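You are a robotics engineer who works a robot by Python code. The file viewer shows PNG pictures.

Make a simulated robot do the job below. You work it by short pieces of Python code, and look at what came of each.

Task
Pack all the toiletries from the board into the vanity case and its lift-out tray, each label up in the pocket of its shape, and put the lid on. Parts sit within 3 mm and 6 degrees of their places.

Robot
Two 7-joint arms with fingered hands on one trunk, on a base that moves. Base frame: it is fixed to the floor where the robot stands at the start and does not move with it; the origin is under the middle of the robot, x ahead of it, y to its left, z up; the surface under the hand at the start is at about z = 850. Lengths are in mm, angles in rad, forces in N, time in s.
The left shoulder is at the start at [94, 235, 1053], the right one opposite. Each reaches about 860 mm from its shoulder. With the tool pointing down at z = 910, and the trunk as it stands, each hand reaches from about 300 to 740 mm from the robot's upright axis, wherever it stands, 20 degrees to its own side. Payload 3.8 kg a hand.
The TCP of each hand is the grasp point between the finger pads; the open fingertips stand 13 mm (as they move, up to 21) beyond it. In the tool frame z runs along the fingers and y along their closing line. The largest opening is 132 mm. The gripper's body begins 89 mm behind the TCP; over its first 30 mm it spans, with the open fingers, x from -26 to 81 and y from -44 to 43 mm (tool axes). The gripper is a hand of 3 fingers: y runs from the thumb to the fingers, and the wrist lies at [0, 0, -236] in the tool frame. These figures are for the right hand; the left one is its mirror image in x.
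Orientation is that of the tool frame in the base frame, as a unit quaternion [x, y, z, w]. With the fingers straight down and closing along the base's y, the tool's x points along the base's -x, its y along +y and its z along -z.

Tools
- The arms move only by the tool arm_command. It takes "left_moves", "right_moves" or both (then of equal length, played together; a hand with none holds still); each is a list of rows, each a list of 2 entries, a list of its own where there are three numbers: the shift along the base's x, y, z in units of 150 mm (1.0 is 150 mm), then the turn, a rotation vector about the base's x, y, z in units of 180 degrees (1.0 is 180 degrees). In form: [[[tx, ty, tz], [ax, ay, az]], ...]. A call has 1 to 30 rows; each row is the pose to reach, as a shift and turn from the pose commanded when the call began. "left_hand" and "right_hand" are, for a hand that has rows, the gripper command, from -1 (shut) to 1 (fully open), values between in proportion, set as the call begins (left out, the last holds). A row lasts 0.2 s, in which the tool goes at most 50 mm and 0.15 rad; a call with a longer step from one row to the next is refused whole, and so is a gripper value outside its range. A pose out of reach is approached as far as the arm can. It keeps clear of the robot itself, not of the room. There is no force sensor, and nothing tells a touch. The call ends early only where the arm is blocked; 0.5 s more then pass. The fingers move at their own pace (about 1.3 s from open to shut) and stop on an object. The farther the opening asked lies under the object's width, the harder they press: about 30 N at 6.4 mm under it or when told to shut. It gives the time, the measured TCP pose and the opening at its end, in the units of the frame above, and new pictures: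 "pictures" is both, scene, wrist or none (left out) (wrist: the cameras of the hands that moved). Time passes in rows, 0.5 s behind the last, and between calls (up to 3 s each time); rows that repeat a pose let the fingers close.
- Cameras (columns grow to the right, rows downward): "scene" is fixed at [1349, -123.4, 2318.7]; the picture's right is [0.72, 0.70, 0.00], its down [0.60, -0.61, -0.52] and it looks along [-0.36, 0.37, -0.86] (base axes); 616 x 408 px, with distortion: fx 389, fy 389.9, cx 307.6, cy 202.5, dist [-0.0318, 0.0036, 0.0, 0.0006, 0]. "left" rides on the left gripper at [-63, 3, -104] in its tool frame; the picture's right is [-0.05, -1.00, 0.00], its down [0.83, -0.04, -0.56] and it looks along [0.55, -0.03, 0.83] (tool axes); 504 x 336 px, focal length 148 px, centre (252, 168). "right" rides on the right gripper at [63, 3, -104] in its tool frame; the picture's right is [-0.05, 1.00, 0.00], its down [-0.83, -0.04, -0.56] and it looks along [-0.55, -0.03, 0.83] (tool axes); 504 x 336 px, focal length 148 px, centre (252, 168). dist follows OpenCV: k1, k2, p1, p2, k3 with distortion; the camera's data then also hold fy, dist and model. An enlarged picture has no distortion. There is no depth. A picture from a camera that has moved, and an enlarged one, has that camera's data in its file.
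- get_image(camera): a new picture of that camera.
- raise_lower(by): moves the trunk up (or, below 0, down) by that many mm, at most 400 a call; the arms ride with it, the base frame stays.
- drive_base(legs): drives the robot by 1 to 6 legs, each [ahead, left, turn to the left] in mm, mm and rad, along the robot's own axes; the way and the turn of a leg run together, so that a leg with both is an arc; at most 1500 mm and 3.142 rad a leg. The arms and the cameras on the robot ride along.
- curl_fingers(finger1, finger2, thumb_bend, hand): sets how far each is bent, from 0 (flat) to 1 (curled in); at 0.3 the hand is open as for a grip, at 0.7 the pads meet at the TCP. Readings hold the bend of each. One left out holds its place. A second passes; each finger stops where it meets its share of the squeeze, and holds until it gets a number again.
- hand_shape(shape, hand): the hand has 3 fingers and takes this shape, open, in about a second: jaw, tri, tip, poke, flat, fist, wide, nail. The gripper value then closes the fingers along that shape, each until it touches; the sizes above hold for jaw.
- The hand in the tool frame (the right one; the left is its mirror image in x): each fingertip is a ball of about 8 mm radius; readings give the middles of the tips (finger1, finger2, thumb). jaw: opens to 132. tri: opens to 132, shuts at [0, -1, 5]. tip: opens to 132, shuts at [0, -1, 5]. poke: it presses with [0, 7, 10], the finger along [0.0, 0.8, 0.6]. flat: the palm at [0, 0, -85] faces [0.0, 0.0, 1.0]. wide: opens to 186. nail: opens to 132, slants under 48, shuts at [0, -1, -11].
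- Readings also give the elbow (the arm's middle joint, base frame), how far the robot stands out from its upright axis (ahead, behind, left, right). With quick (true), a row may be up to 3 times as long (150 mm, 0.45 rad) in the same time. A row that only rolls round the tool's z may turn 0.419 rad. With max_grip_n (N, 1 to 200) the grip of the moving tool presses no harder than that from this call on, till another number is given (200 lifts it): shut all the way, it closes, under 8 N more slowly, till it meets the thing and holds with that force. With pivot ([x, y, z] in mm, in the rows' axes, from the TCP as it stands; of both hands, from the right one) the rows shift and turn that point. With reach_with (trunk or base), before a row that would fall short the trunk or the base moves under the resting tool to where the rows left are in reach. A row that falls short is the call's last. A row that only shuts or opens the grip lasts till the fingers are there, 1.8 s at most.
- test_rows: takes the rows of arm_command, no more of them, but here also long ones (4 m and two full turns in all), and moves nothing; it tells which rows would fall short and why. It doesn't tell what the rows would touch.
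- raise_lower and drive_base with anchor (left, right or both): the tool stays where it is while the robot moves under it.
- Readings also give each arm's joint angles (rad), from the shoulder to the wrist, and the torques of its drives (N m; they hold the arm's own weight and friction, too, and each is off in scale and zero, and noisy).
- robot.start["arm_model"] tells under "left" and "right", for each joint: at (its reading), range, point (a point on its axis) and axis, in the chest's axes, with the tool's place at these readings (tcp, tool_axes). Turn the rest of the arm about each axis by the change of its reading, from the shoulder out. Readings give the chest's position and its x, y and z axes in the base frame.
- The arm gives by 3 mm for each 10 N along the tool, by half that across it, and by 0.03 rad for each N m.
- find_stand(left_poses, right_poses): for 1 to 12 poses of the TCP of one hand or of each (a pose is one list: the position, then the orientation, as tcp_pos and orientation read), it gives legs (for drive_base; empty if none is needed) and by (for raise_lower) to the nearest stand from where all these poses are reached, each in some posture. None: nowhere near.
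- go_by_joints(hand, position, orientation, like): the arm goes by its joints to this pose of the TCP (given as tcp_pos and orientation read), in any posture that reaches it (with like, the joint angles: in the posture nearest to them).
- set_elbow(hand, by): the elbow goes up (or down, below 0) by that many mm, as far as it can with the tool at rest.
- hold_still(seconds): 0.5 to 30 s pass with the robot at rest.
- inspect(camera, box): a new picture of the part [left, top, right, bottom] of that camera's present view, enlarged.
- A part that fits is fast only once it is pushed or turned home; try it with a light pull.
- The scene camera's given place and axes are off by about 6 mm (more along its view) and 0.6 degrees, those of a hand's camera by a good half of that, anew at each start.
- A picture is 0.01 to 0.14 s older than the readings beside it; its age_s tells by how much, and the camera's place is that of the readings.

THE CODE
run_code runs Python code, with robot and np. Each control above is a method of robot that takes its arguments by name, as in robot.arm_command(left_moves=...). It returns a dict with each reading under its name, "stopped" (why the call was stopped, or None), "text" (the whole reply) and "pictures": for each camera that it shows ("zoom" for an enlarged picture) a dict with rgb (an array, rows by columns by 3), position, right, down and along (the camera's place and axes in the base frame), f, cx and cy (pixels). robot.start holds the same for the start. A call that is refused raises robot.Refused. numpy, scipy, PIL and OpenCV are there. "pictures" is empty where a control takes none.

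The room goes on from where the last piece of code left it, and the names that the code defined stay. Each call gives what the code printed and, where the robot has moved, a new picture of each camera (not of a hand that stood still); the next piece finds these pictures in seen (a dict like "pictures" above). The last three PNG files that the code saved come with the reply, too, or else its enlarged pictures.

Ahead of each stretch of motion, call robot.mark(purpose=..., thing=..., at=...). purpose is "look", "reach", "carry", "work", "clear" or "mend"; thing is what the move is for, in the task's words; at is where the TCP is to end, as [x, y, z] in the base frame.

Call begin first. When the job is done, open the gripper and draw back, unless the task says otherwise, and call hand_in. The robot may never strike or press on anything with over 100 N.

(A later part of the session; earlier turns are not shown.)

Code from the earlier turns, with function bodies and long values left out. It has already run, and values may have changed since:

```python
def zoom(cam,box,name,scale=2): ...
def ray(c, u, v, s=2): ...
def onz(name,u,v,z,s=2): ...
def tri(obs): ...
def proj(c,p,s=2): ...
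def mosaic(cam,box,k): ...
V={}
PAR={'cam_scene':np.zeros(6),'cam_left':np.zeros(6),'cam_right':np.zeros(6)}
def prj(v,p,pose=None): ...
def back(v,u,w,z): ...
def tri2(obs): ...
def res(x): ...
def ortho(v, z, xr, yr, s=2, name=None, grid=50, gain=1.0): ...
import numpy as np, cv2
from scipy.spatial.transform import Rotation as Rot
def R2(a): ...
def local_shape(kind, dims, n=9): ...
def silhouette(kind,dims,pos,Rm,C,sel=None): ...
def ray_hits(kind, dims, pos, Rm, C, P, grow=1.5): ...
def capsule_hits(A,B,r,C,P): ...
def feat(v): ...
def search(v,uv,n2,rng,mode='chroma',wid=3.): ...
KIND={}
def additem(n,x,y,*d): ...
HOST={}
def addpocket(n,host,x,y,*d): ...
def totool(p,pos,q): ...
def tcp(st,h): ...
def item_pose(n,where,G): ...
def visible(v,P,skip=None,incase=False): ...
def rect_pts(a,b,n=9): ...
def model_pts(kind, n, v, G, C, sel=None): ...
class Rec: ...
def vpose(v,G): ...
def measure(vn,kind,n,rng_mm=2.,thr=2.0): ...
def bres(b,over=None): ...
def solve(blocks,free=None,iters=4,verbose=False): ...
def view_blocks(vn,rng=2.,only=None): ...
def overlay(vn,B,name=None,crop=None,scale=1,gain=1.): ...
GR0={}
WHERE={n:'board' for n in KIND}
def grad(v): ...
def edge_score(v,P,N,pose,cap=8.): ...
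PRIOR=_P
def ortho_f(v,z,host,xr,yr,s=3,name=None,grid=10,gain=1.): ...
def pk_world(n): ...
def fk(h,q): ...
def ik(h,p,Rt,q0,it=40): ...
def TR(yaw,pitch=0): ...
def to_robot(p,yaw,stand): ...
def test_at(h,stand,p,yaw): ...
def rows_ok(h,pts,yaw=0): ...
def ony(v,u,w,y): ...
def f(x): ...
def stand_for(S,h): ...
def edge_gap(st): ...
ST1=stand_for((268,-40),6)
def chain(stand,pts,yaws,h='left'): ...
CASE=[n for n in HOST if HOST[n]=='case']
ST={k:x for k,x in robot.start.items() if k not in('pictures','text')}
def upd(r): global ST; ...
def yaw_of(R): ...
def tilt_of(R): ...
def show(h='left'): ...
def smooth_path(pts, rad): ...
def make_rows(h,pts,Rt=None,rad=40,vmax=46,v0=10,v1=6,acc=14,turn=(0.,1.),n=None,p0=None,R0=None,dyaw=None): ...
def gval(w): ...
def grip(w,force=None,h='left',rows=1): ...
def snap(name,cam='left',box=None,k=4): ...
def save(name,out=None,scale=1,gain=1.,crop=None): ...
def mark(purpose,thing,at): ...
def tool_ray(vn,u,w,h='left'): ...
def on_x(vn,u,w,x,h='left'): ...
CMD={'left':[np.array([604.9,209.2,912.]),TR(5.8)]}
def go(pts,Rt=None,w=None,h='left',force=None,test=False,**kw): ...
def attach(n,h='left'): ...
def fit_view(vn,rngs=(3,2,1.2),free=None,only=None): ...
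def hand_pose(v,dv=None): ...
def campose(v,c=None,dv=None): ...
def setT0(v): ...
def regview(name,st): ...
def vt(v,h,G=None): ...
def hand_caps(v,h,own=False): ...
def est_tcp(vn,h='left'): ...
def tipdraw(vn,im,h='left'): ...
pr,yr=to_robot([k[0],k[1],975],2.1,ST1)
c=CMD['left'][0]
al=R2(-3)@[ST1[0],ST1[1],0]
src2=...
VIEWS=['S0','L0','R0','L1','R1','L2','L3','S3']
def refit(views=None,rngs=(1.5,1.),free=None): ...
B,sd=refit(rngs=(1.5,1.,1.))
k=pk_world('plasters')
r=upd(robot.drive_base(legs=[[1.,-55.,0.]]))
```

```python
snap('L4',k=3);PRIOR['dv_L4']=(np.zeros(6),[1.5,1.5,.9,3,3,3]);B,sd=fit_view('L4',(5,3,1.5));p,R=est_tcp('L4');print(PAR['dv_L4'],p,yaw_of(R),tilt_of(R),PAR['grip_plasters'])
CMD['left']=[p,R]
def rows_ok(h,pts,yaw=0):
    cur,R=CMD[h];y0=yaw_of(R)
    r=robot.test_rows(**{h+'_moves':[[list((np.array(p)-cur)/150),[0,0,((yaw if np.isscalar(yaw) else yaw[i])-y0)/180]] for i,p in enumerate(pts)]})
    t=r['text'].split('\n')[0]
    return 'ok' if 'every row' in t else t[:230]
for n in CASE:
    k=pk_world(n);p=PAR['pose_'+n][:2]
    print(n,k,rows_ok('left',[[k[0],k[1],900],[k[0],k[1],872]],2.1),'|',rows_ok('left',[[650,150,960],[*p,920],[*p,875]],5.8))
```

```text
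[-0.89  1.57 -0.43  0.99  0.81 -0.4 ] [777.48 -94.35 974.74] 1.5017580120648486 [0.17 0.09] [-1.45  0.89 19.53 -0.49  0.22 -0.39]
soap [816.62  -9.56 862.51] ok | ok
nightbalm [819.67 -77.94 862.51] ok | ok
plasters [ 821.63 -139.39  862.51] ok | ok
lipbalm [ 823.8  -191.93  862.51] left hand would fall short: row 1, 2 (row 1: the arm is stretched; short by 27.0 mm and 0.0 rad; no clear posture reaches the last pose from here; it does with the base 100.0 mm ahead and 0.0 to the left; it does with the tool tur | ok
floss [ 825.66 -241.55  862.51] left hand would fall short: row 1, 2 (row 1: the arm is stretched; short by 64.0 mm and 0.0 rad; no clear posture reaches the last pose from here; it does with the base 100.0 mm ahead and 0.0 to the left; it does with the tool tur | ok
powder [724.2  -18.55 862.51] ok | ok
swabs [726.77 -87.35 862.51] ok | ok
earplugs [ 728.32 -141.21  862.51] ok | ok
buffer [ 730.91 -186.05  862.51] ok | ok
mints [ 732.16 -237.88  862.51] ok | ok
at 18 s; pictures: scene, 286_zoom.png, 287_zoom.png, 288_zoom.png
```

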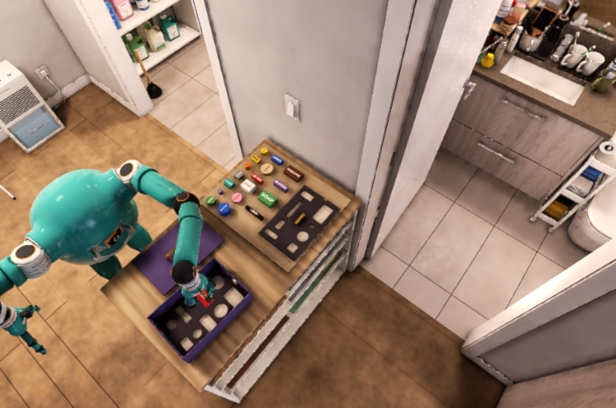

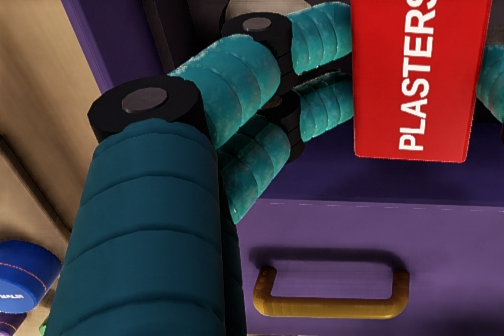

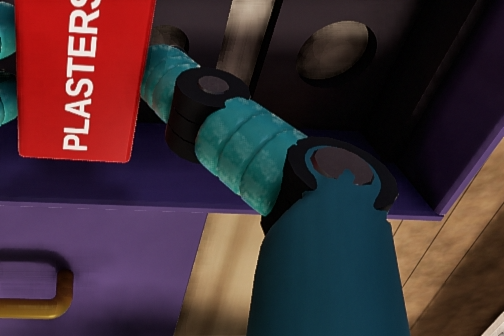

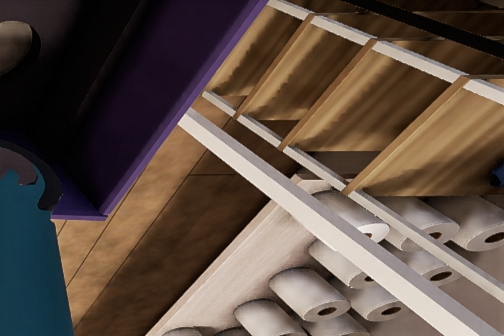

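```python
def held_pose(n,T):
    p,R=T;g=PAR['grip_'+n];return p+R@g[:3],R@GR0[n]@Rot.from_rotvec(np.radians(g[3:])).as_matrix()
def pk_yaw(n):
    q=PAR['pk_'+n];return PAR['pose_'+HOST[n]][2]+(90 if len(q)==4 and q[3]>q[2] else 0)
def place_T(n,dz,yaw_hint,R=None):
    # tool pose that puts the item's underside dz above the top of its pocket
    if R is None: R=TR(yaw_hint)
    if KIND[n]=='box':
        _,Rm=held_pose(n,(np.zeros(3),R));a=np.degrees(np.arctan2(Rm[1,0],Rm[0,0]));e=(pk_yaw(n)-a+45)%90-45
        R=R2(e)@R
    k=pk_world(n)+[0,0,dz];return k-R@PAR['grip_'+n][:3],R
def place_err(n,vn):
    T=est_tcp(vn);pos,Rm=held_pose(n,T);k=pk_world(n);a=np.degrees(np.arctan2(Rm[1,0],Rm[0,0]))
    e=(a-pk_yaw(n)+45)%90-45 if KIND[n]=='box' else 0.
    print('  %s: item - pocket'%n,pos-k,'yaw %.2f'%e,'tilt',np.degrees(Rm[:2,2]),'grip',PAR['grip_'+n],'| true-cmd',T[0]-CMD['left'][0],'%.2f'%(yaw_of(T[1])-yaw_of(CMD['left'][1])))
    return pos-k,e
n='plasters';p,R=place_T(n,8,2.1)
mark('carry',n,p-[0,0,12]);go([[p[0]-3,p[1]+2,925],p],R,rad=35,turn=(0,.6))
snap('L5');B,sd=fit_view('L5');place_err(n,'L5');overlay('L5',B,'o1',scale=.8,gain=1.5)
```

```text
left t 19.4 tcp [ 820.9 -141.1  891.3] yaw 2.41 tilt [0.11 0.  ] w 31.5 tips [[-11.8, 24.1, 4.5], [12.9, 24.2, 5.7], [-0.2, -24.0, 4.1]] bend [0.61, 0.61, 0.61] q [ 2.18  0.38 -1.27  0.52 -1.56  1.68 -1.01] elbow [549.2, -22.4, 1096.8]
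  rows 6 read-cmd [ 0.68 -0.75  1.26]
  plasters: item - pocket [-0.84  1.54  9.91] yaw 0.03 tilt [-0.47 -0.21] grip [-1.56  0.22 19.14  0.12 -0.29 -0.41] | true-cmd [-1.03  2.17  1.51] 0.05
at 19 s; pictures: scene, left, o1.png
```

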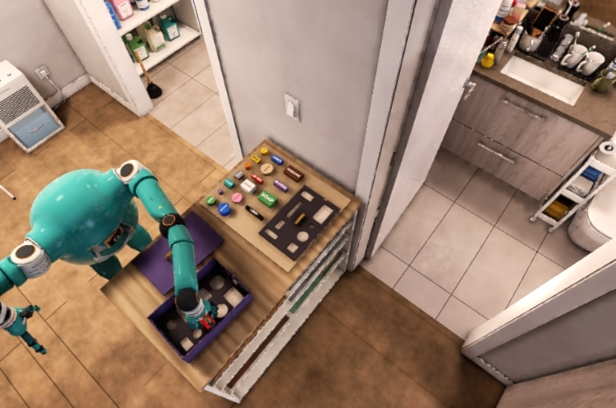

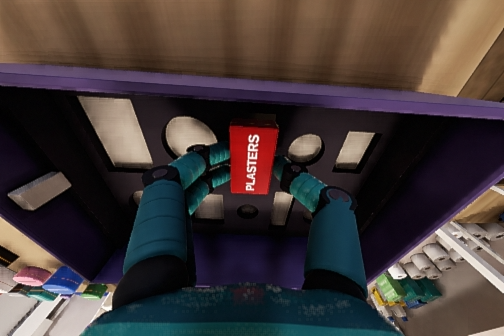

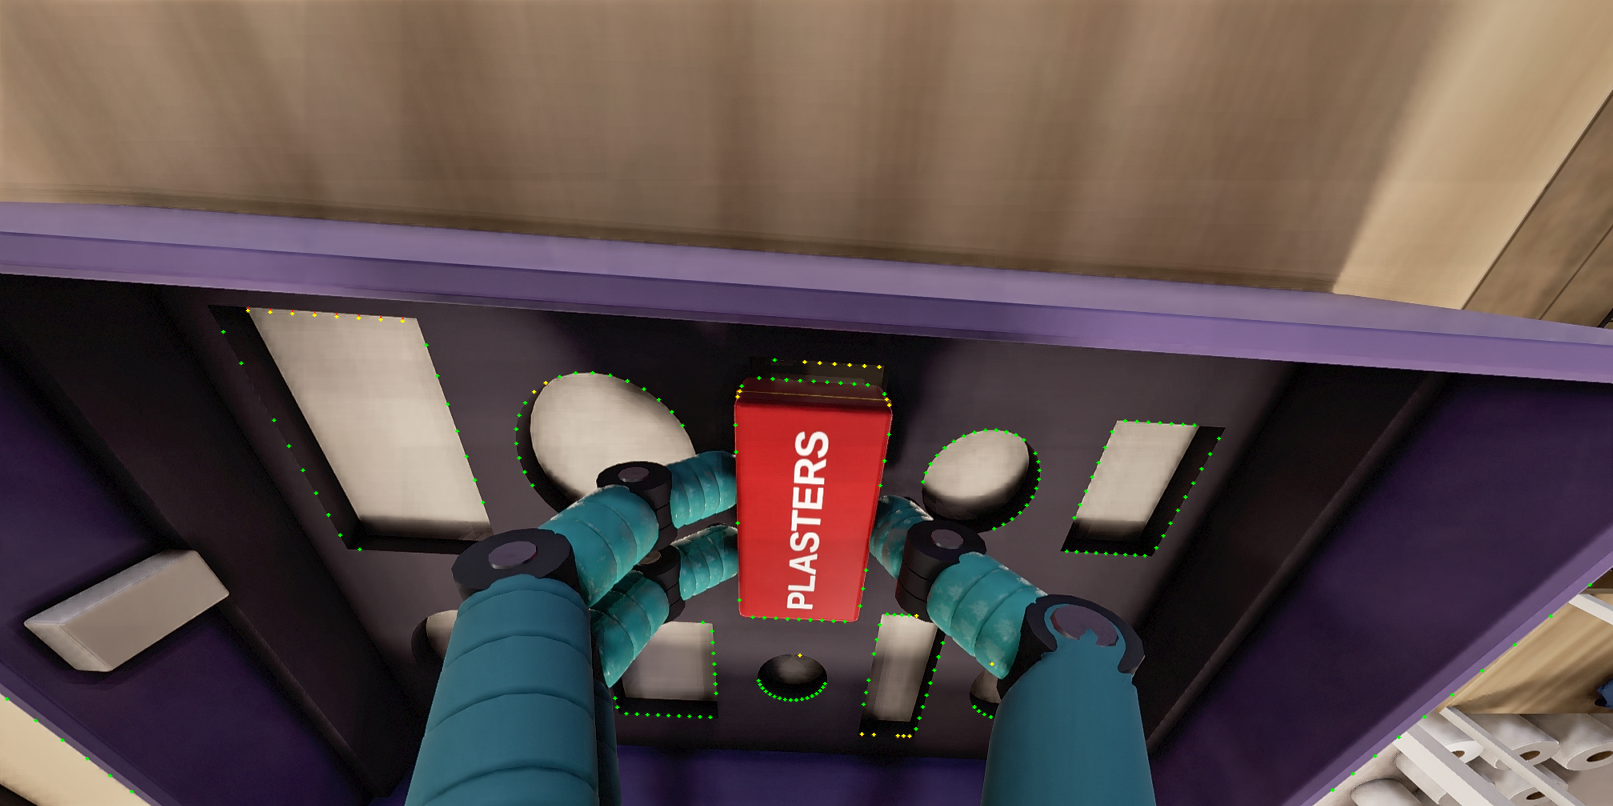

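```python
for n_ in HOST: PRIOR['pk_'+n_]=(PAR['pk_'+n_].copy(),1.5)
PAR['grip_plasters_old']=PAR['grip_plasters'].copy();PRIOR['grip_plasters_old']=PRIOR['grip_plasters']
for k in('L2','L3','L4'): V[k]['skip']=()
def freeze_grip(n,views,tag):
    key='grip_%s_%s'%(n,tag);PAR[key]=PAR['grip_'+n].copy();PRIOR[key]=PRIOR['grip_'+n]
    for k in views: V[k].setdefault('alias',{})['grip_'+n]=key
freeze_grip('plasters',['L2','L3'],'a');PAR['grip_plasters_a'][:]=[-1.42,1.06,19.61,-.73,-.23,-.46]
PRIOR['dv_L5']=(np.zeros(6),[1.5,1.5,.9,3,3,3])
VIEWS=['S0','L0','R0','L1','R1','L2','L3','S3','L5']
B,sd=refit()
for k in ('cam_left','zb','pose_case','dim_case','dim_plasters','grip_plasters','grip_plasters_a'): print(k,PAR[k],sd[k])
for n_ in CASE: print(n_,PAR['pk_'+n_],PAR['dim_'+n_])
e,ey=place_err('plasters','L5')
overlay('L5',B,'o1',crop=(700,380,1400,900),scale=2,gain=1.8)
```

```text
cam_left [ 0.09 -4.57 -1.66  1.63  1.21 -4.53] [0.89 0.77 0.75 1.48 1.59 1.82]
zb [855.27] [0.76]
pose_case [ 774.69 -122.45    2.08  862.05] [0.87 0.89 0.1  0.77]
dim_case [208.   317.38 926.59] [0.3  0.34 0.77]
dim_plasters [65.07 35.23 19.39] [0.29 0.16 0.4 ]
grip_plasters [-1.45  0.47 19.56  0.17 -0.37 -0.39] [0.82 0.9  0.69 1.04 1.   0.36]
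grip_plasters_a [-1.33  1.28 20.01 -0.74 -0.35 -0.48] [0.81 0.88 0.68 0.82 0.91 0.29]
soap [ 46.59 111.18  75.72  51.82] [73.03 49.11 27.36]
nightbalm [46.63 42.73 53.59] [51.12 31.47]
plasters [ 46.59 -18.75  67.54  37.91] [65.07 35.23 19.39]
lipbalm [ 46.61 -71.32  35.74] [33.   23.17]
floss [  46.64 -120.97   45.85   32.01] [43.48 29.45 23.05]
powder [-46.62 105.55  59.4 ] [57.17 21.83]
swabs [-46.61  36.61  57.86  43.82] [55.64 41.67 29.55]
earplugs [-47.   -17.21  28.37] [26.53 28.81]
buffer [-46.19 -62.07  74.69  26.04] [72.97 23.46 23.44]
mints [ -46.68 -113.86   42.67] [40.14 21.33]
  plasters: item - pocket [-1.03  1.56  9.77] yaw 0.01 tilt [-0.51 -0.26] grip [-1.45  0.47 19.56  0.17 -0.37 -0.39] | true-cmd [-0.8   1.86  1.34] 0.01
at 19 s; pictures: o1.png
```

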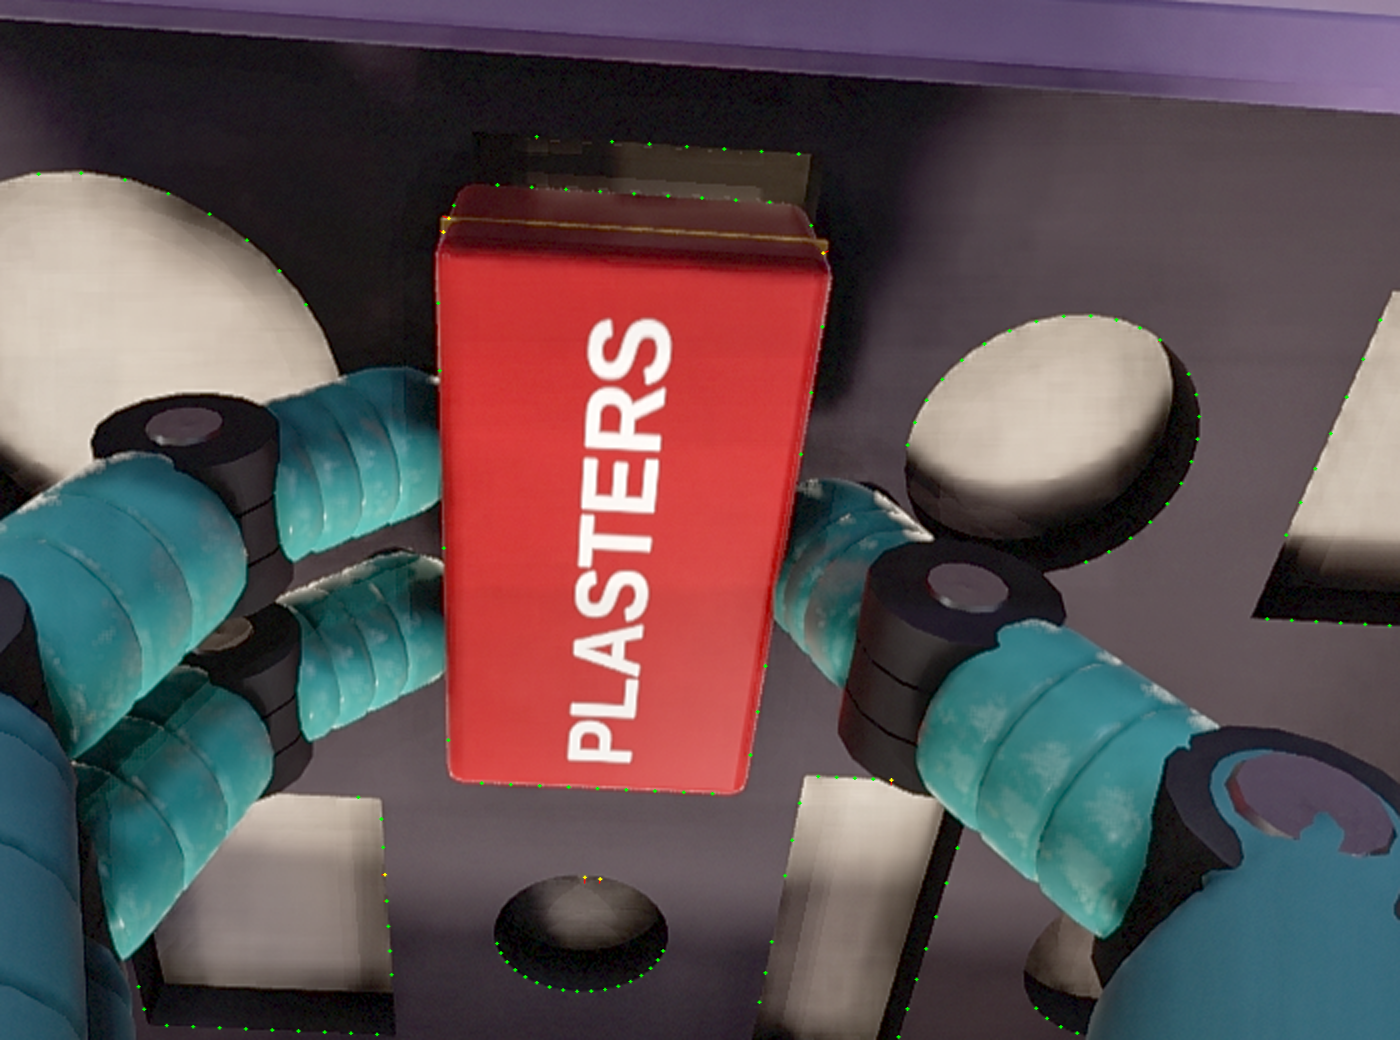

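```python
def insert(n,e,ey,depth=4.5):
    c,R=CMD['left'];a=c+[-e[0],-e[1],-(e[2]-3.5) if e[2]>4.5 else -1];b=c+[-e[0],-e[1],-e[2]-depth]
    R1=R2(-ey)@R
    go([a,b],R1,rad=2,vmax=6,v0=5,v1=3,turn=(0,.45))
insert('plasters',e,ey)
snap('L6',box=[100,60,420,240],k=4);PRIOR['dv_L6']=(np.zeros(6),[1.5,1.5,.9,3,3,3]);B,sd=fit_view('L6');place_err('plasters','L6');overlay('L6',B,'o1',scale=1,gain=1.8)
```

```text
left t 20.3 tcp [ 822.1 -142.5  879.5] yaw 2.52 tilt [-0.11 -0.35] w 31.5 tips [[-11.8, 24.1, 4.5], [12.9, 24.2, 5.7], [-0.2, -24.0, 4.1]] bend [0.61, 0.61, 0.61] q [ 2.16  0.37 -1.27  0.51 -1.57  1.66 -1.01] elbow [552.2, -23.5, 1086.2]
  rows 3 read-cmd [ 0.84 -0.59  3.73]
  plasters: item - pocket [ 0.8  -0.87 -2.36] yaw 0.05 tilt [ 1.   -0.13] grip [-1.93  0.69 20.    0.22  1.29 -0.37] | true-cmd [-0.53  0.78  3.92] 0.03
at 20 s; pictures: scene, left, o1.png
```

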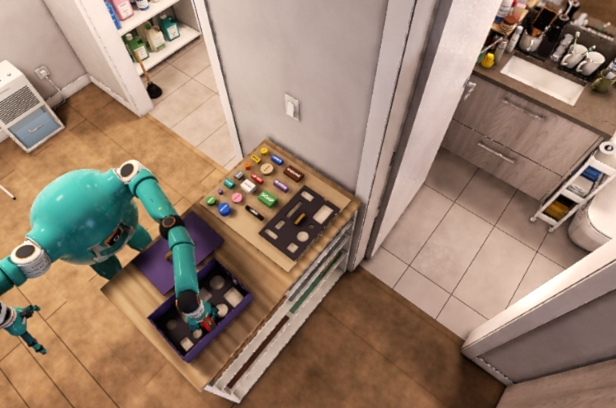

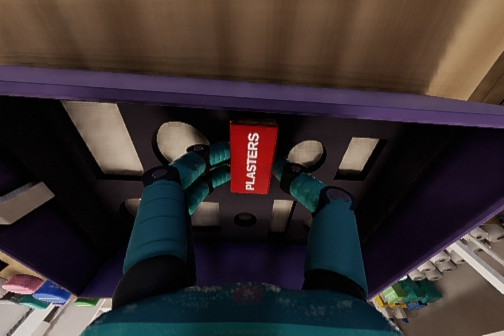

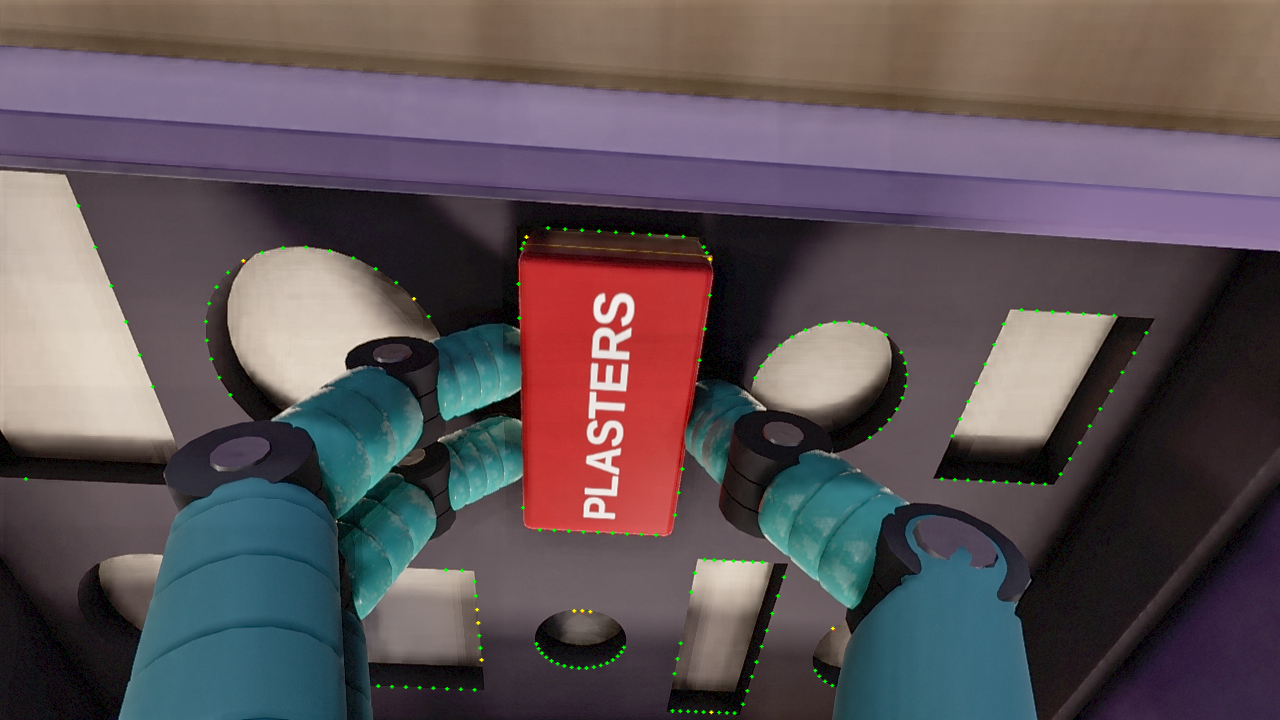

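```python
def set_in(n,yaw_off=0):
    q=PAR['pk_'+n];a=pk_yaw(n)-PAR['pose_'+HOST[n]][2]
    PAR['in_'+n]=np.array([q[0],q[1],a]);PRIOR['in_'+n]=(PAR['in_'+n].copy(),[1.5,1.5,1.5]);WHERE[n]='pocket'
def go_rows(rows,end,Rend,w=None,h='left',force=None):
    a={h+'_moves':rows}
    if w is not None: a[h+'_hand']=gval(w)
    if force is not None: a['max_grip_n']=force
    r=upd(robot.arm_command(**a));CMD[h]=[np.array(end,float),Rend];show(h);print('  rows',len(rows),'read-cmd',tcp(ST,h)[0]-CMD[h][0]);return r
c,R=CMD['left'];up=c+[-4,0,45]
mark('clear','plasters',up)
rows=[[[0,0,1.5/150],[0,0,0]]]*2+make_rows('left',[c+[0,0,20],up],None,p0=c,R0=R,rad=10,v0=6)
go_rows(rows,up,R,w=47);set_in('plasters')
snap('L7');PRIOR['dv_L7']=(np.zeros(6),[1.5,1.5,.9,3,3,3]);PRIOR['depth_case']=(np.array([8.]),1.5)
B,sd=fit_view('L7',free=lambda k:k in('dv_L7','in_plasters','depth_case'));print(PAR['in_plasters'],PAR['pk_plasters'],PAR['depth_case'],est_tcp('L7')[0]-CMD['left'][0]);overlay('L7',B,'o1',scale=.8,gain=1.6)
```

```text
left t 21.9 tcp [ 819.3 -144.1  921.3] yaw 2.41 tilt [ 0.   -0.23] w 47.0 tips [[-12.9, 30.6, 5.1], [11.5, 32.3, 5.1], [-0.2, -32.8, 4.1]] bend [0.56, 0.56, 0.56] q [ 2.24  0.36 -1.26  0.45 -1.55  1.73 -1.04] elbow [544.7, -30.4, 1111.7]
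  rows 6 read-cmd [ 2.04 -2.19  0.53]
[ 46.96 -18.77  -0.48] [ 46.59 -18.75  67.54  37.91] [7.28] [0.49 0.32 0.34]
at 22 s; pictures: scene, left, o1.png
```

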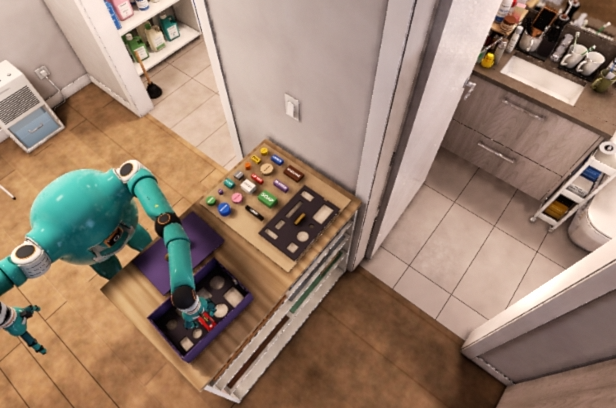

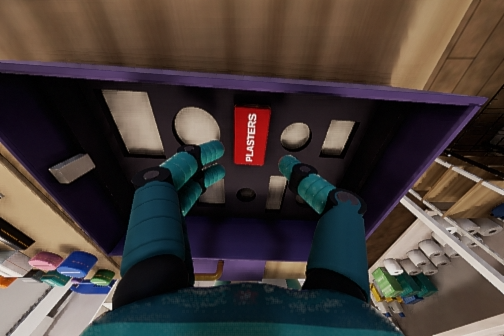

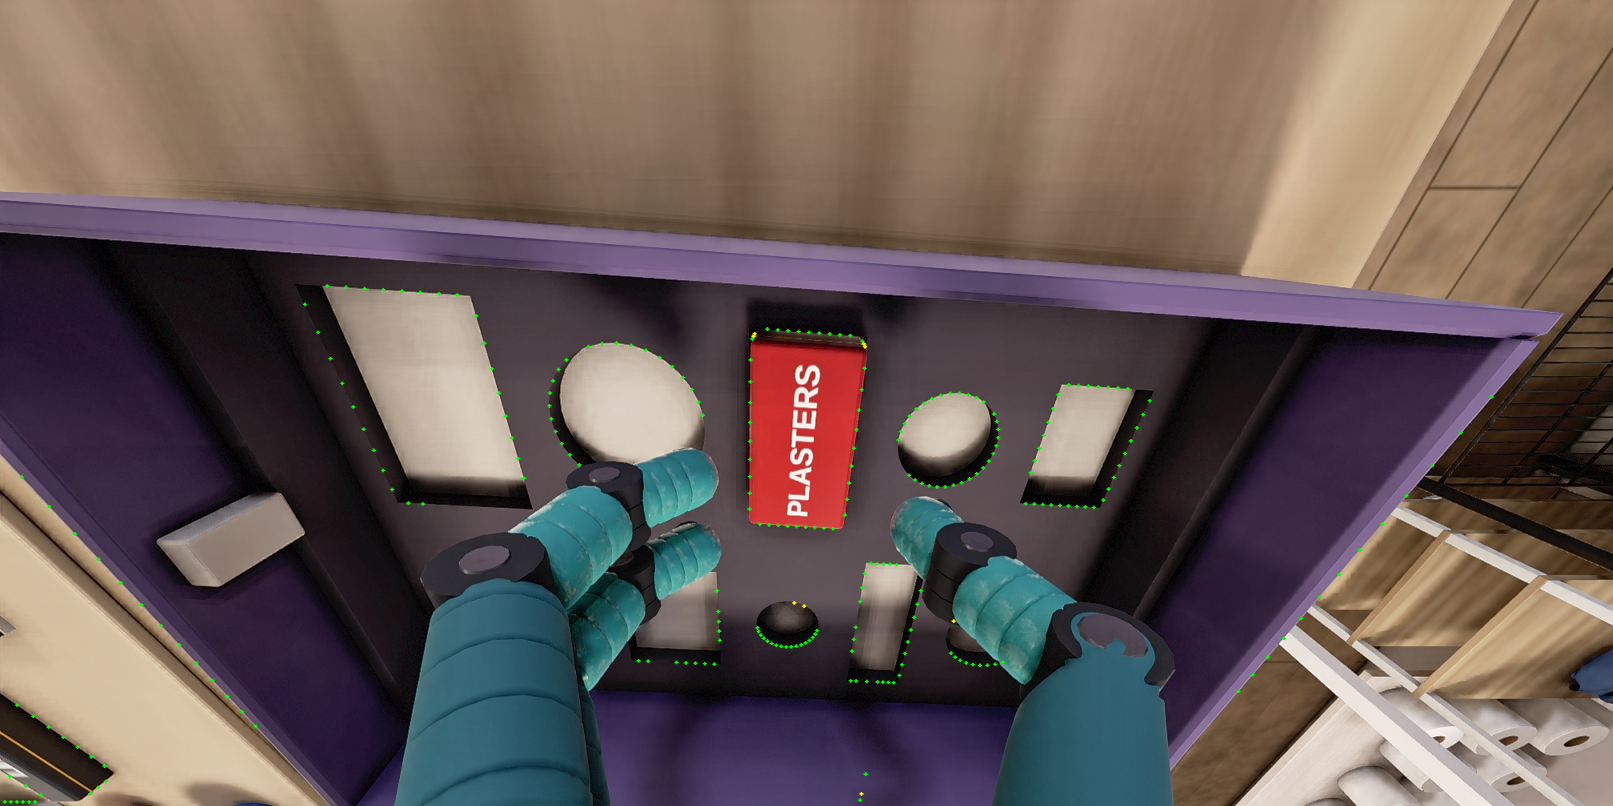

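```python
CMD['left'][0]=CMD['left'][0]+[-0.15,1.1,0.8]
VIEWS.append('L7');NV=[7]
def look(box=None,k=4,free=None,rngs=(4,2,1.2),pic=True,gain=1.5,only=None,scale=.7):
    NV[0]+=1;vn='L%d'%NV[0];v=snap(vn,box=box,k=k)
    # start from the commanded pose blended with the readings
    p,R=v['T0'];v['T0']=((p+CMD['left'][0])/2,R);PRIOR['dv_'+vn]=(np.zeros(6),[1.5,1.5,1.2,3,3,3])
    B,sd=fit_view(vn,rngs,free=(lambda k_:k_=='dv_'+vn or k_.startswith('grip_') or (free is not None and free(k_))),only=only)
    r=np.concatenate([bres(b) for b in B]);T=est_tcp(vn)
    print(vn,'pts',len(r),'med %.2f'%np.median(np.abs(r)),'true',T[0],'true-cmd',T[0]-CMD['left'][0],'yaw %.2f'%yaw_of(T[1]),'tilt',tilt_of(T[1]))
    if pic: overlay(vn,B,'o1',scale=scale,gain=gain)
    V[vn]['B']=B;return vn
def grasp_pose(n,hc,yaw,off=(0,0)):
    R=TR(yaw);p=np.array([*PAR['pose_'+n][:2],PAR['zb'][0]+hc+4.7])-R@[off[0],off[1],0];return p,R
n='nightbalm';p,R=grasp_pose(n,26.5,4)
mark('reach',n.replace('nightbalm','night balm'),p)
go([[795,-125,968],[665,35,965],[p[0],p[1],935],p],R,w=64,rad=[30,80,35],turn=(.1,.8))
grip(0,force=12);attach(n);vn=look();print(PAR['grip_'+n])
```

```text
left t 25.3 tcp [496.  202.7 885.3] yaw 4.01 tilt [0.34 0.13] w 62.9 tips [[-12.0, 40.4, 5.2], [12.1, 40.4, 4.7], [0.2, -40.8, 3.4]] bend [0.51, 0.51, 0.51] q [ 1.72  2.04 -1.19  2.19 -1.28  1.43 -1.  ] elbow [222.4, 319.7, 1154.4]
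  rows 15 read-cmd [-0.7  -3.04 -1.17]
left t 26.8 tcp [496.2 202.7 885.5] yaw 4.01 tilt [0.34 0.01] w 44.8 tips [[-11.9, 31.0, 4.7], [11.5, 31.2, 4.5], [0.3, -29.2, 4.0]] bend [0.56, 0.56, 0.57] q [ 1.72  2.04 -1.19  2.19 -1.28  1.43 -1.  ] elbow [222.4, 319.7, 1154.4]
attach nightbalm [-0.7   2.82 30.25  0.    0.    0.  ]
L8 pts 342 med 0.53 true [498.17 202.16 885.75] true-cmd [ 1.47 -3.58 -0.72] yaw 4.06 tilt [ 0.23 -0.15]
[ 0.85  1.9  29.87 -0.51 -0.43  0.  ]
at 27 s; pictures: scene, left, o1.png
```

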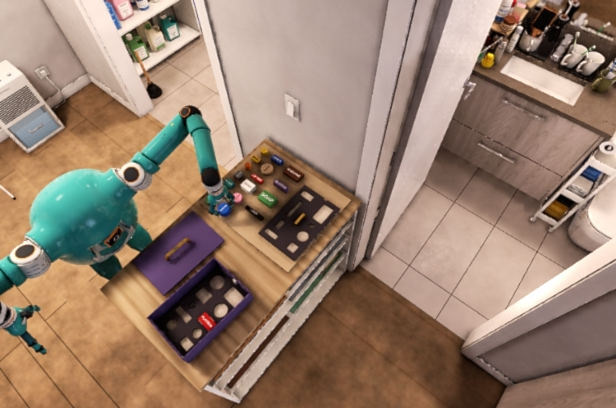

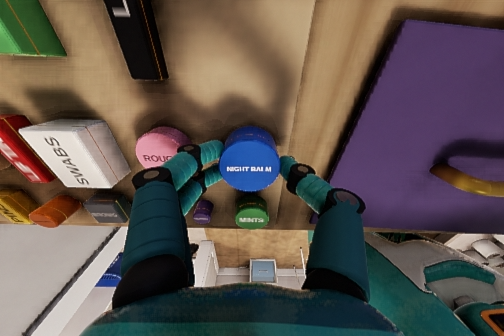

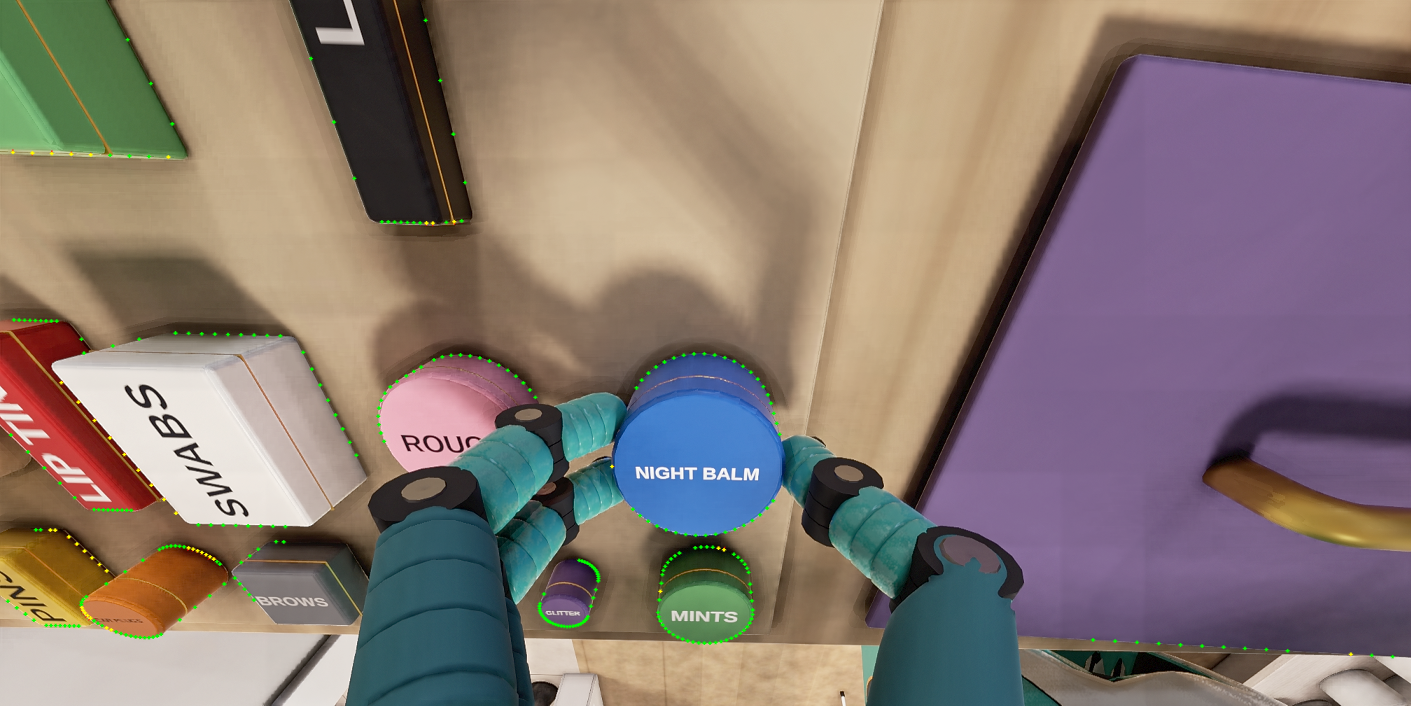

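```python
NAME={'nightbalm':'night balm','lipbalm':'lip balm','earplugs':'ear plugs','liptint':'lip tint'}
nm=lambda n:NAME.get(n,n)
def carry_case(n,yaw,via=None,dz=6,zc=None):
    p,R=place_T(n,dz,yaw);c=CMD['left'][0];g=PAR['grip_'+n][2]
    zc=zc or 927+g+16
    freeze_grip(n,[k for k in V if V[k]['where'].get(n)=='left' and 'grip_'+n not in V[k].get('alias',{})],'p')
    PRIOR['grip_'+n]=(PAR['grip_'+n].copy(),[1.5,1.5,.7,2,2,2 if KIND[n]=='box' else .01])
    mark('carry',nm(n),p-[0,0,dz+5])
    if via is None: via=[[c[0],c[1],min(c[2]+65,zc)],[650,70,zc],[p[0],p[1],zc]]
    go(via+[p],R,rad=[40,90,45][:len(via)] if len(via)<=3 else 45,turn=(.08,.75))
n='nightbalm';carry_case(n,2.1);vn=look();e,ey=place_err(n,vn)
```

```text
left t 30.4 tcp [821.3 -81.9 897.7] yaw 1.95 tilt [ 0.23 -0.11] w 44.1 tips [[-11.9, 31.0, 4.7], [11.5, 31.2, 4.5], [0.3, -29.2, 4.0]] bend [0.56, 0.56, 0.57] q [ 2.15  0.55 -1.25  0.68 -1.56  1.71 -1.03] elbow [548.2, 35.6, 1095.4]
  rows 15 read-cmd [ 0.64 -1.98 -0.22]
L9 pts 244 med 0.37 true [820.64 -81.24 898.83] true-cmd [-0.02 -1.32  0.91] yaw 2.11 tilt [ 0.17 -0.17]
  nightbalm: item - pocket [ 0.46 -1.1   6.89] yaw 0.00 tilt [-0.68  0.43] grip [ 0.45  2.01 29.89 -0.62 -0.48  0.  ] | true-cmd [-0.02 -1.32  0.91] 0.01
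at 30 s; pictures: scene, left, o1.png
```

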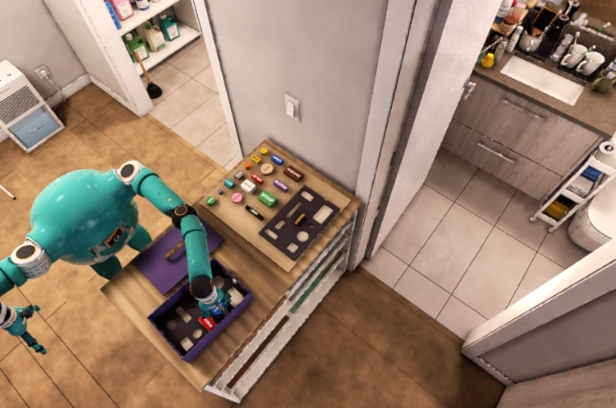

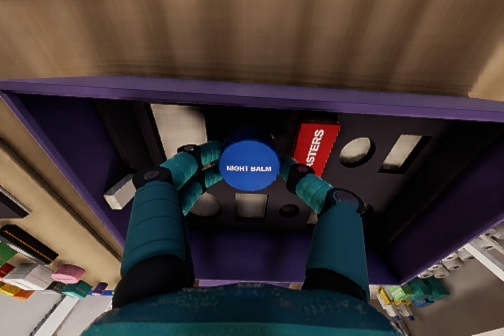

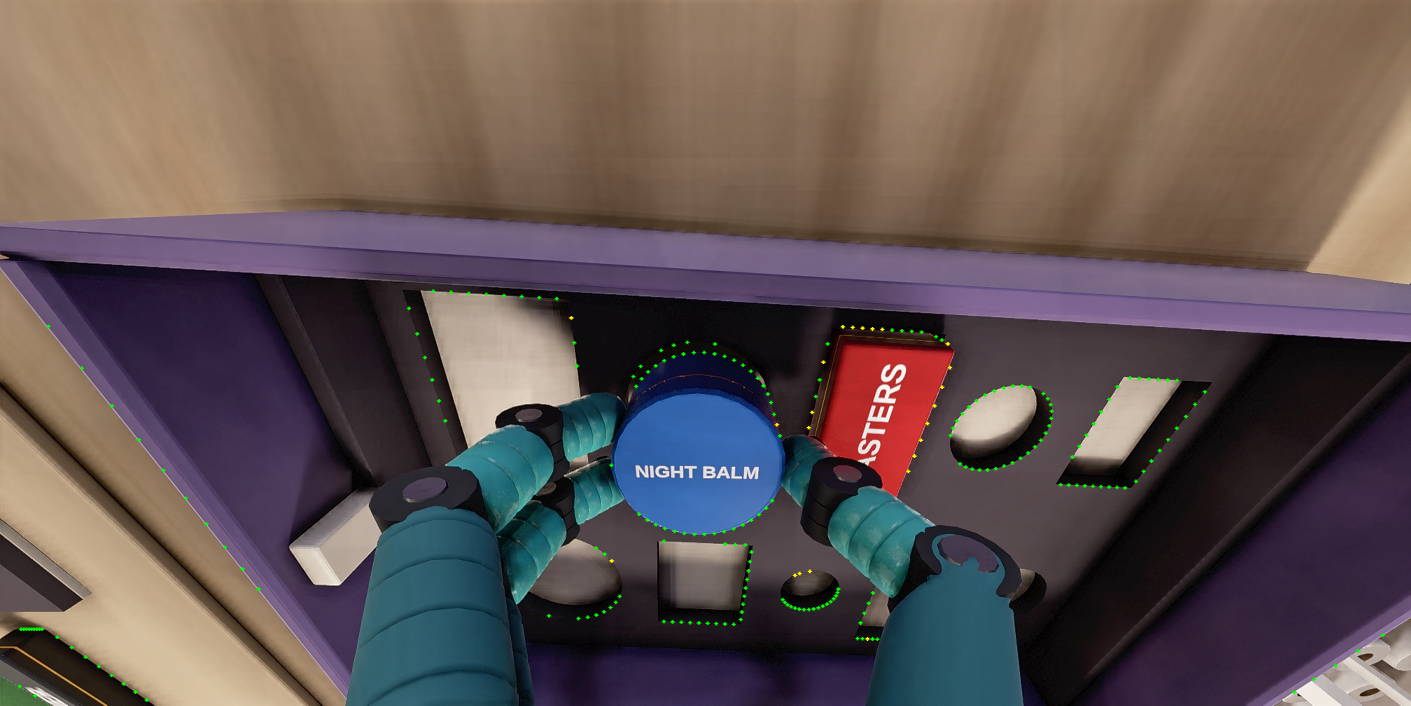

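```python
src2=src2.replace("    if kind=='item': Tn=np.cross(N,P-C)","    if kind=='item' and (v['where'][n]=='pocket' or (v['where'][n]=='left' and v.get('inserted'))): ok&=P[:,2]>G('pose_'+HOST[n])[3]+2\n    if kind=='item': Tn=np.cross(N,P-C)");exec(src2);open('geo2.py','w').write(src2)
def look_in(n,**kw):
    NV[0]+=1;vn='L%d'%NV[0];v=snap(vn,box=[60,20,444,250],k=4);v['inserted']=True
    p,R=v['T0'];v['T0']=((p+CMD['left'][0])/2,R);PRIOR['dv_'+vn]=(np.zeros(6),[1.5,1.5,1.2,3,3,3])
    freeze_grip(n,[k for k in V if k!=vn and V[k]['where'].get(n)=='left' and 'grip_'+n not in V[k].get('alias',{})],'h%d'%NV[0])
    PRIOR['grip_'+n]=(PAR['grip_'+n].copy(),[.7,.7,.5,1.5,1.5,1 if KIND[n]=='box' else .01])
    B,sd=fit_view(vn,(3,2,1.2));overlay(vn,B,'o1',scale=.8,gain=1.6);V[vn]['B']=B
    return place_err(n,vn)
insert(n,e,ey,depth=6.5);e,ey=look_in(n)
```

```text
left t 31.6 tcp [819.9 -79.9 883.5] yaw 1.95 tilt [ 0.12 -0.11] w 44.1 tips [[-11.9, 31.0, 4.7], [11.5, 31.2, 4.5], [0.3, -29.2, 4.0]] bend [0.56, 0.56, 0.57] q [ 2.12  0.56 -1.25  0.71 -1.57  1.68 -1.01] elbow [546.2, 40.9, 1085.7]
  rows 3 read-cmd [-0.29 -1.08 -1.03]
  nightbalm: item - pocket [-0.41 -0.67 -7.58] yaw 0.00 tilt [-0.88  0.47] grip [ 0.31  1.94 29.98 -0.73 -0.77  0.  ] | true-cmd [-0.54 -1.96 -0.09] -0.25
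at 32 s; pictures: scene, left, o1.png
```

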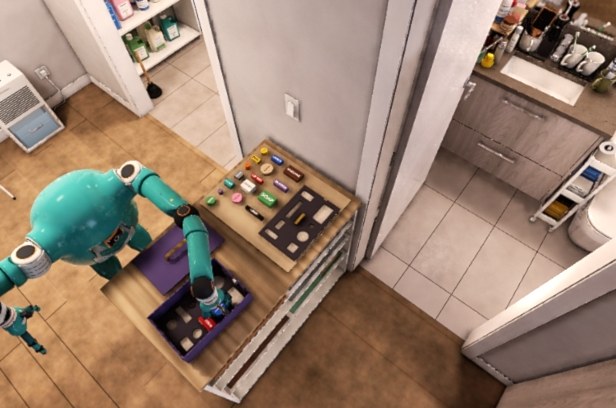

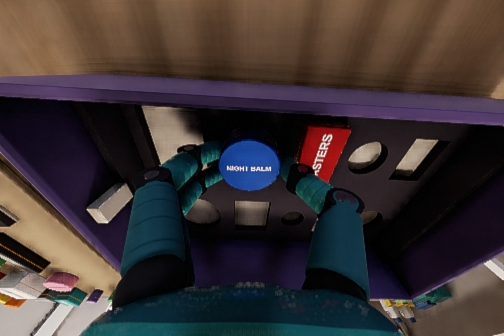

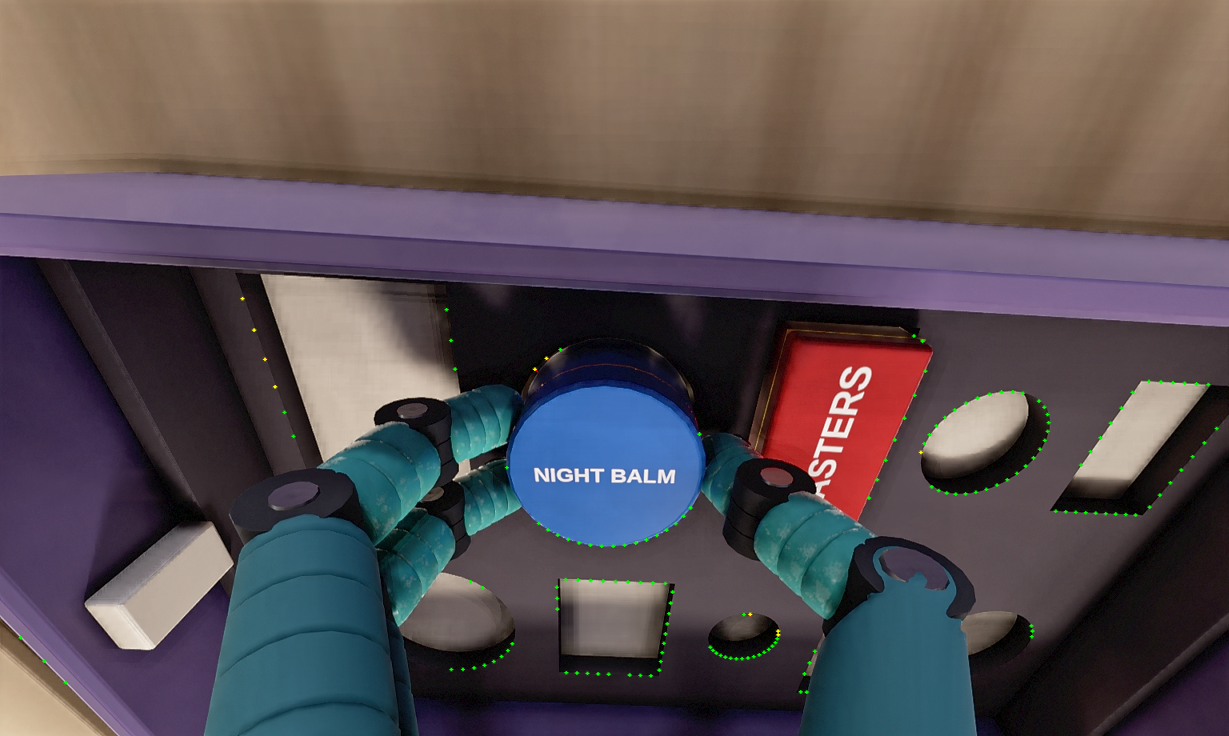

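```python
CMD['left'][0]=CMD['left'][0]+[0,-1.2,0]
def release(n,w,z=955,shift=(-18,14),ease=0.,straight=40):
    c,R=CMD['left'];up=np.array([c[0]+shift[0],c[1]+shift[1],z])
    mark('clear',nm(n),up)
    rows=[[[0,0,ease/150],[0,0,0]]]*2+make_rows('left',[c+[0,0,straight+15],up],None,p0=c,R0=R,rad=15,v0=6,v1=14)
    go_rows(rows,up,R,w=w);set_in(n)
def check_in(n,**kw):
    vn=look(free=lambda k:k=='in_'+n,**kw);print('  ',n,'in pocket offset',PAR['in_'+n][:2]-PAR['pk_'+n][:2],'yaw',PAR['in_'+n][2],'resid',[round(float(np.median(np.abs(bres(b)))),2) for b in V[vn]['B'] if b['kind']=='item' and b['n']==n]);return vn
PB=np.array([-1.2,2.2,.7])
def pick(n,hc,yaw,w,via=None,off=(0,0),force=12,close=True,zh=48):
    p,R=grasp_pose(n,hc,yaw,off);p=p+PB;mark('reach',nm(n),p)
    if via is None: via=[[665,45,968]]
    go(via+[p+[0,0,zh],p],R,w=w,rad=[80]*len(via)+[32],turn=(.03,.8),v0=16)
    if close:
        grip(0,force=force);attach(n)
        if KIND[n]=='cyl':
            t=np.array(ST['left_fingertips']);PAR['grip_'+n][:2]=[0.3,t[2,1]+PAR['dim_'+n][0]/2+5.7];PRIOR['grip_'+n]=(PAR['grip_'+n].copy(),PRIOR['grip_'+n][1])
        vn=look();print('  grip',PAR['grip_'+n])
release('nightbalm',54);check_in('nightbalm',pic=False)
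pick('swabs',24.5,5.8,55)
```

```text
left t 33.9 tcp [802.5 -67.1 954.4] yaw 1.95 tilt [ 0.12 -0.23] w 53.6 tips [[-11.7, 35.0, 5.1], [11.3, 35.1, 4.7], [-0.2, -36.4, 4.1]] bend [0.53, 0.54, 0.54] q [ 2.21  0.65 -1.23  0.8  -1.53  1.8  -0.98] elbow [542.4, 60.5, 1122.5]
  rows 6 read-cmd [ 0.31 -1.08 -0.6 ]
L11 pts 443 med 0.22 true [801.6  -65.83 954.43] true-cmd [-0.6   0.19 -0.57] yaw 2.03 tilt [ 0.1 -0.2]
   nightbalm in pocket offset [-0.89  0.03] yaw 0.0007458211258715397 resid [0.13]
left t 37.5 tcp [481.8 353.8 885.2] yaw 5.50 tilt [-0.11 -0.01] w 53.8 tips [[-11.7, 35.0, 5.1], [12.5, 36.2, 5.5], [0.7, -36.2, 4.8]] bend [0.53, 0.53, 0.54] q [ 1.68  2.16 -1.34  1.8  -1.23  1.4  -1.52] elbow [185.8, 314.9, 1161.9]
  rows 16 read-cmd [ 1.36 -1.69  0.03]
left t 38.9 tcp [481.9 353.8 885.4] yaw 5.50 tilt [-0.11 -0.12] w 36.6 tips [[-11.5, 28.4, 5.3], [12.2, 28.1, 5.5], [0.9, -26.1, 3.7]] bend [0.58, 0.58, 0.6] q [ 1.68  2.16 -1.34  1.8  -1.23  1.4  -1.52] elbow [185.8, 314.9, 1161.9]
attach swabs [ 0.36  1.07 30.13  0.    0.    0.  ]
L12 pts 372 med 0.50 true [482.54 351.94 885.23] true-cmd [ 2.1  -3.55  0.07] yaw 5.60 tilt [-0.09 -0.13]
  grip [ 1.18  1.44 29.88 -0.65  0.06 -0.24]
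at 39 s; pictures: scene, left, o1.png
```

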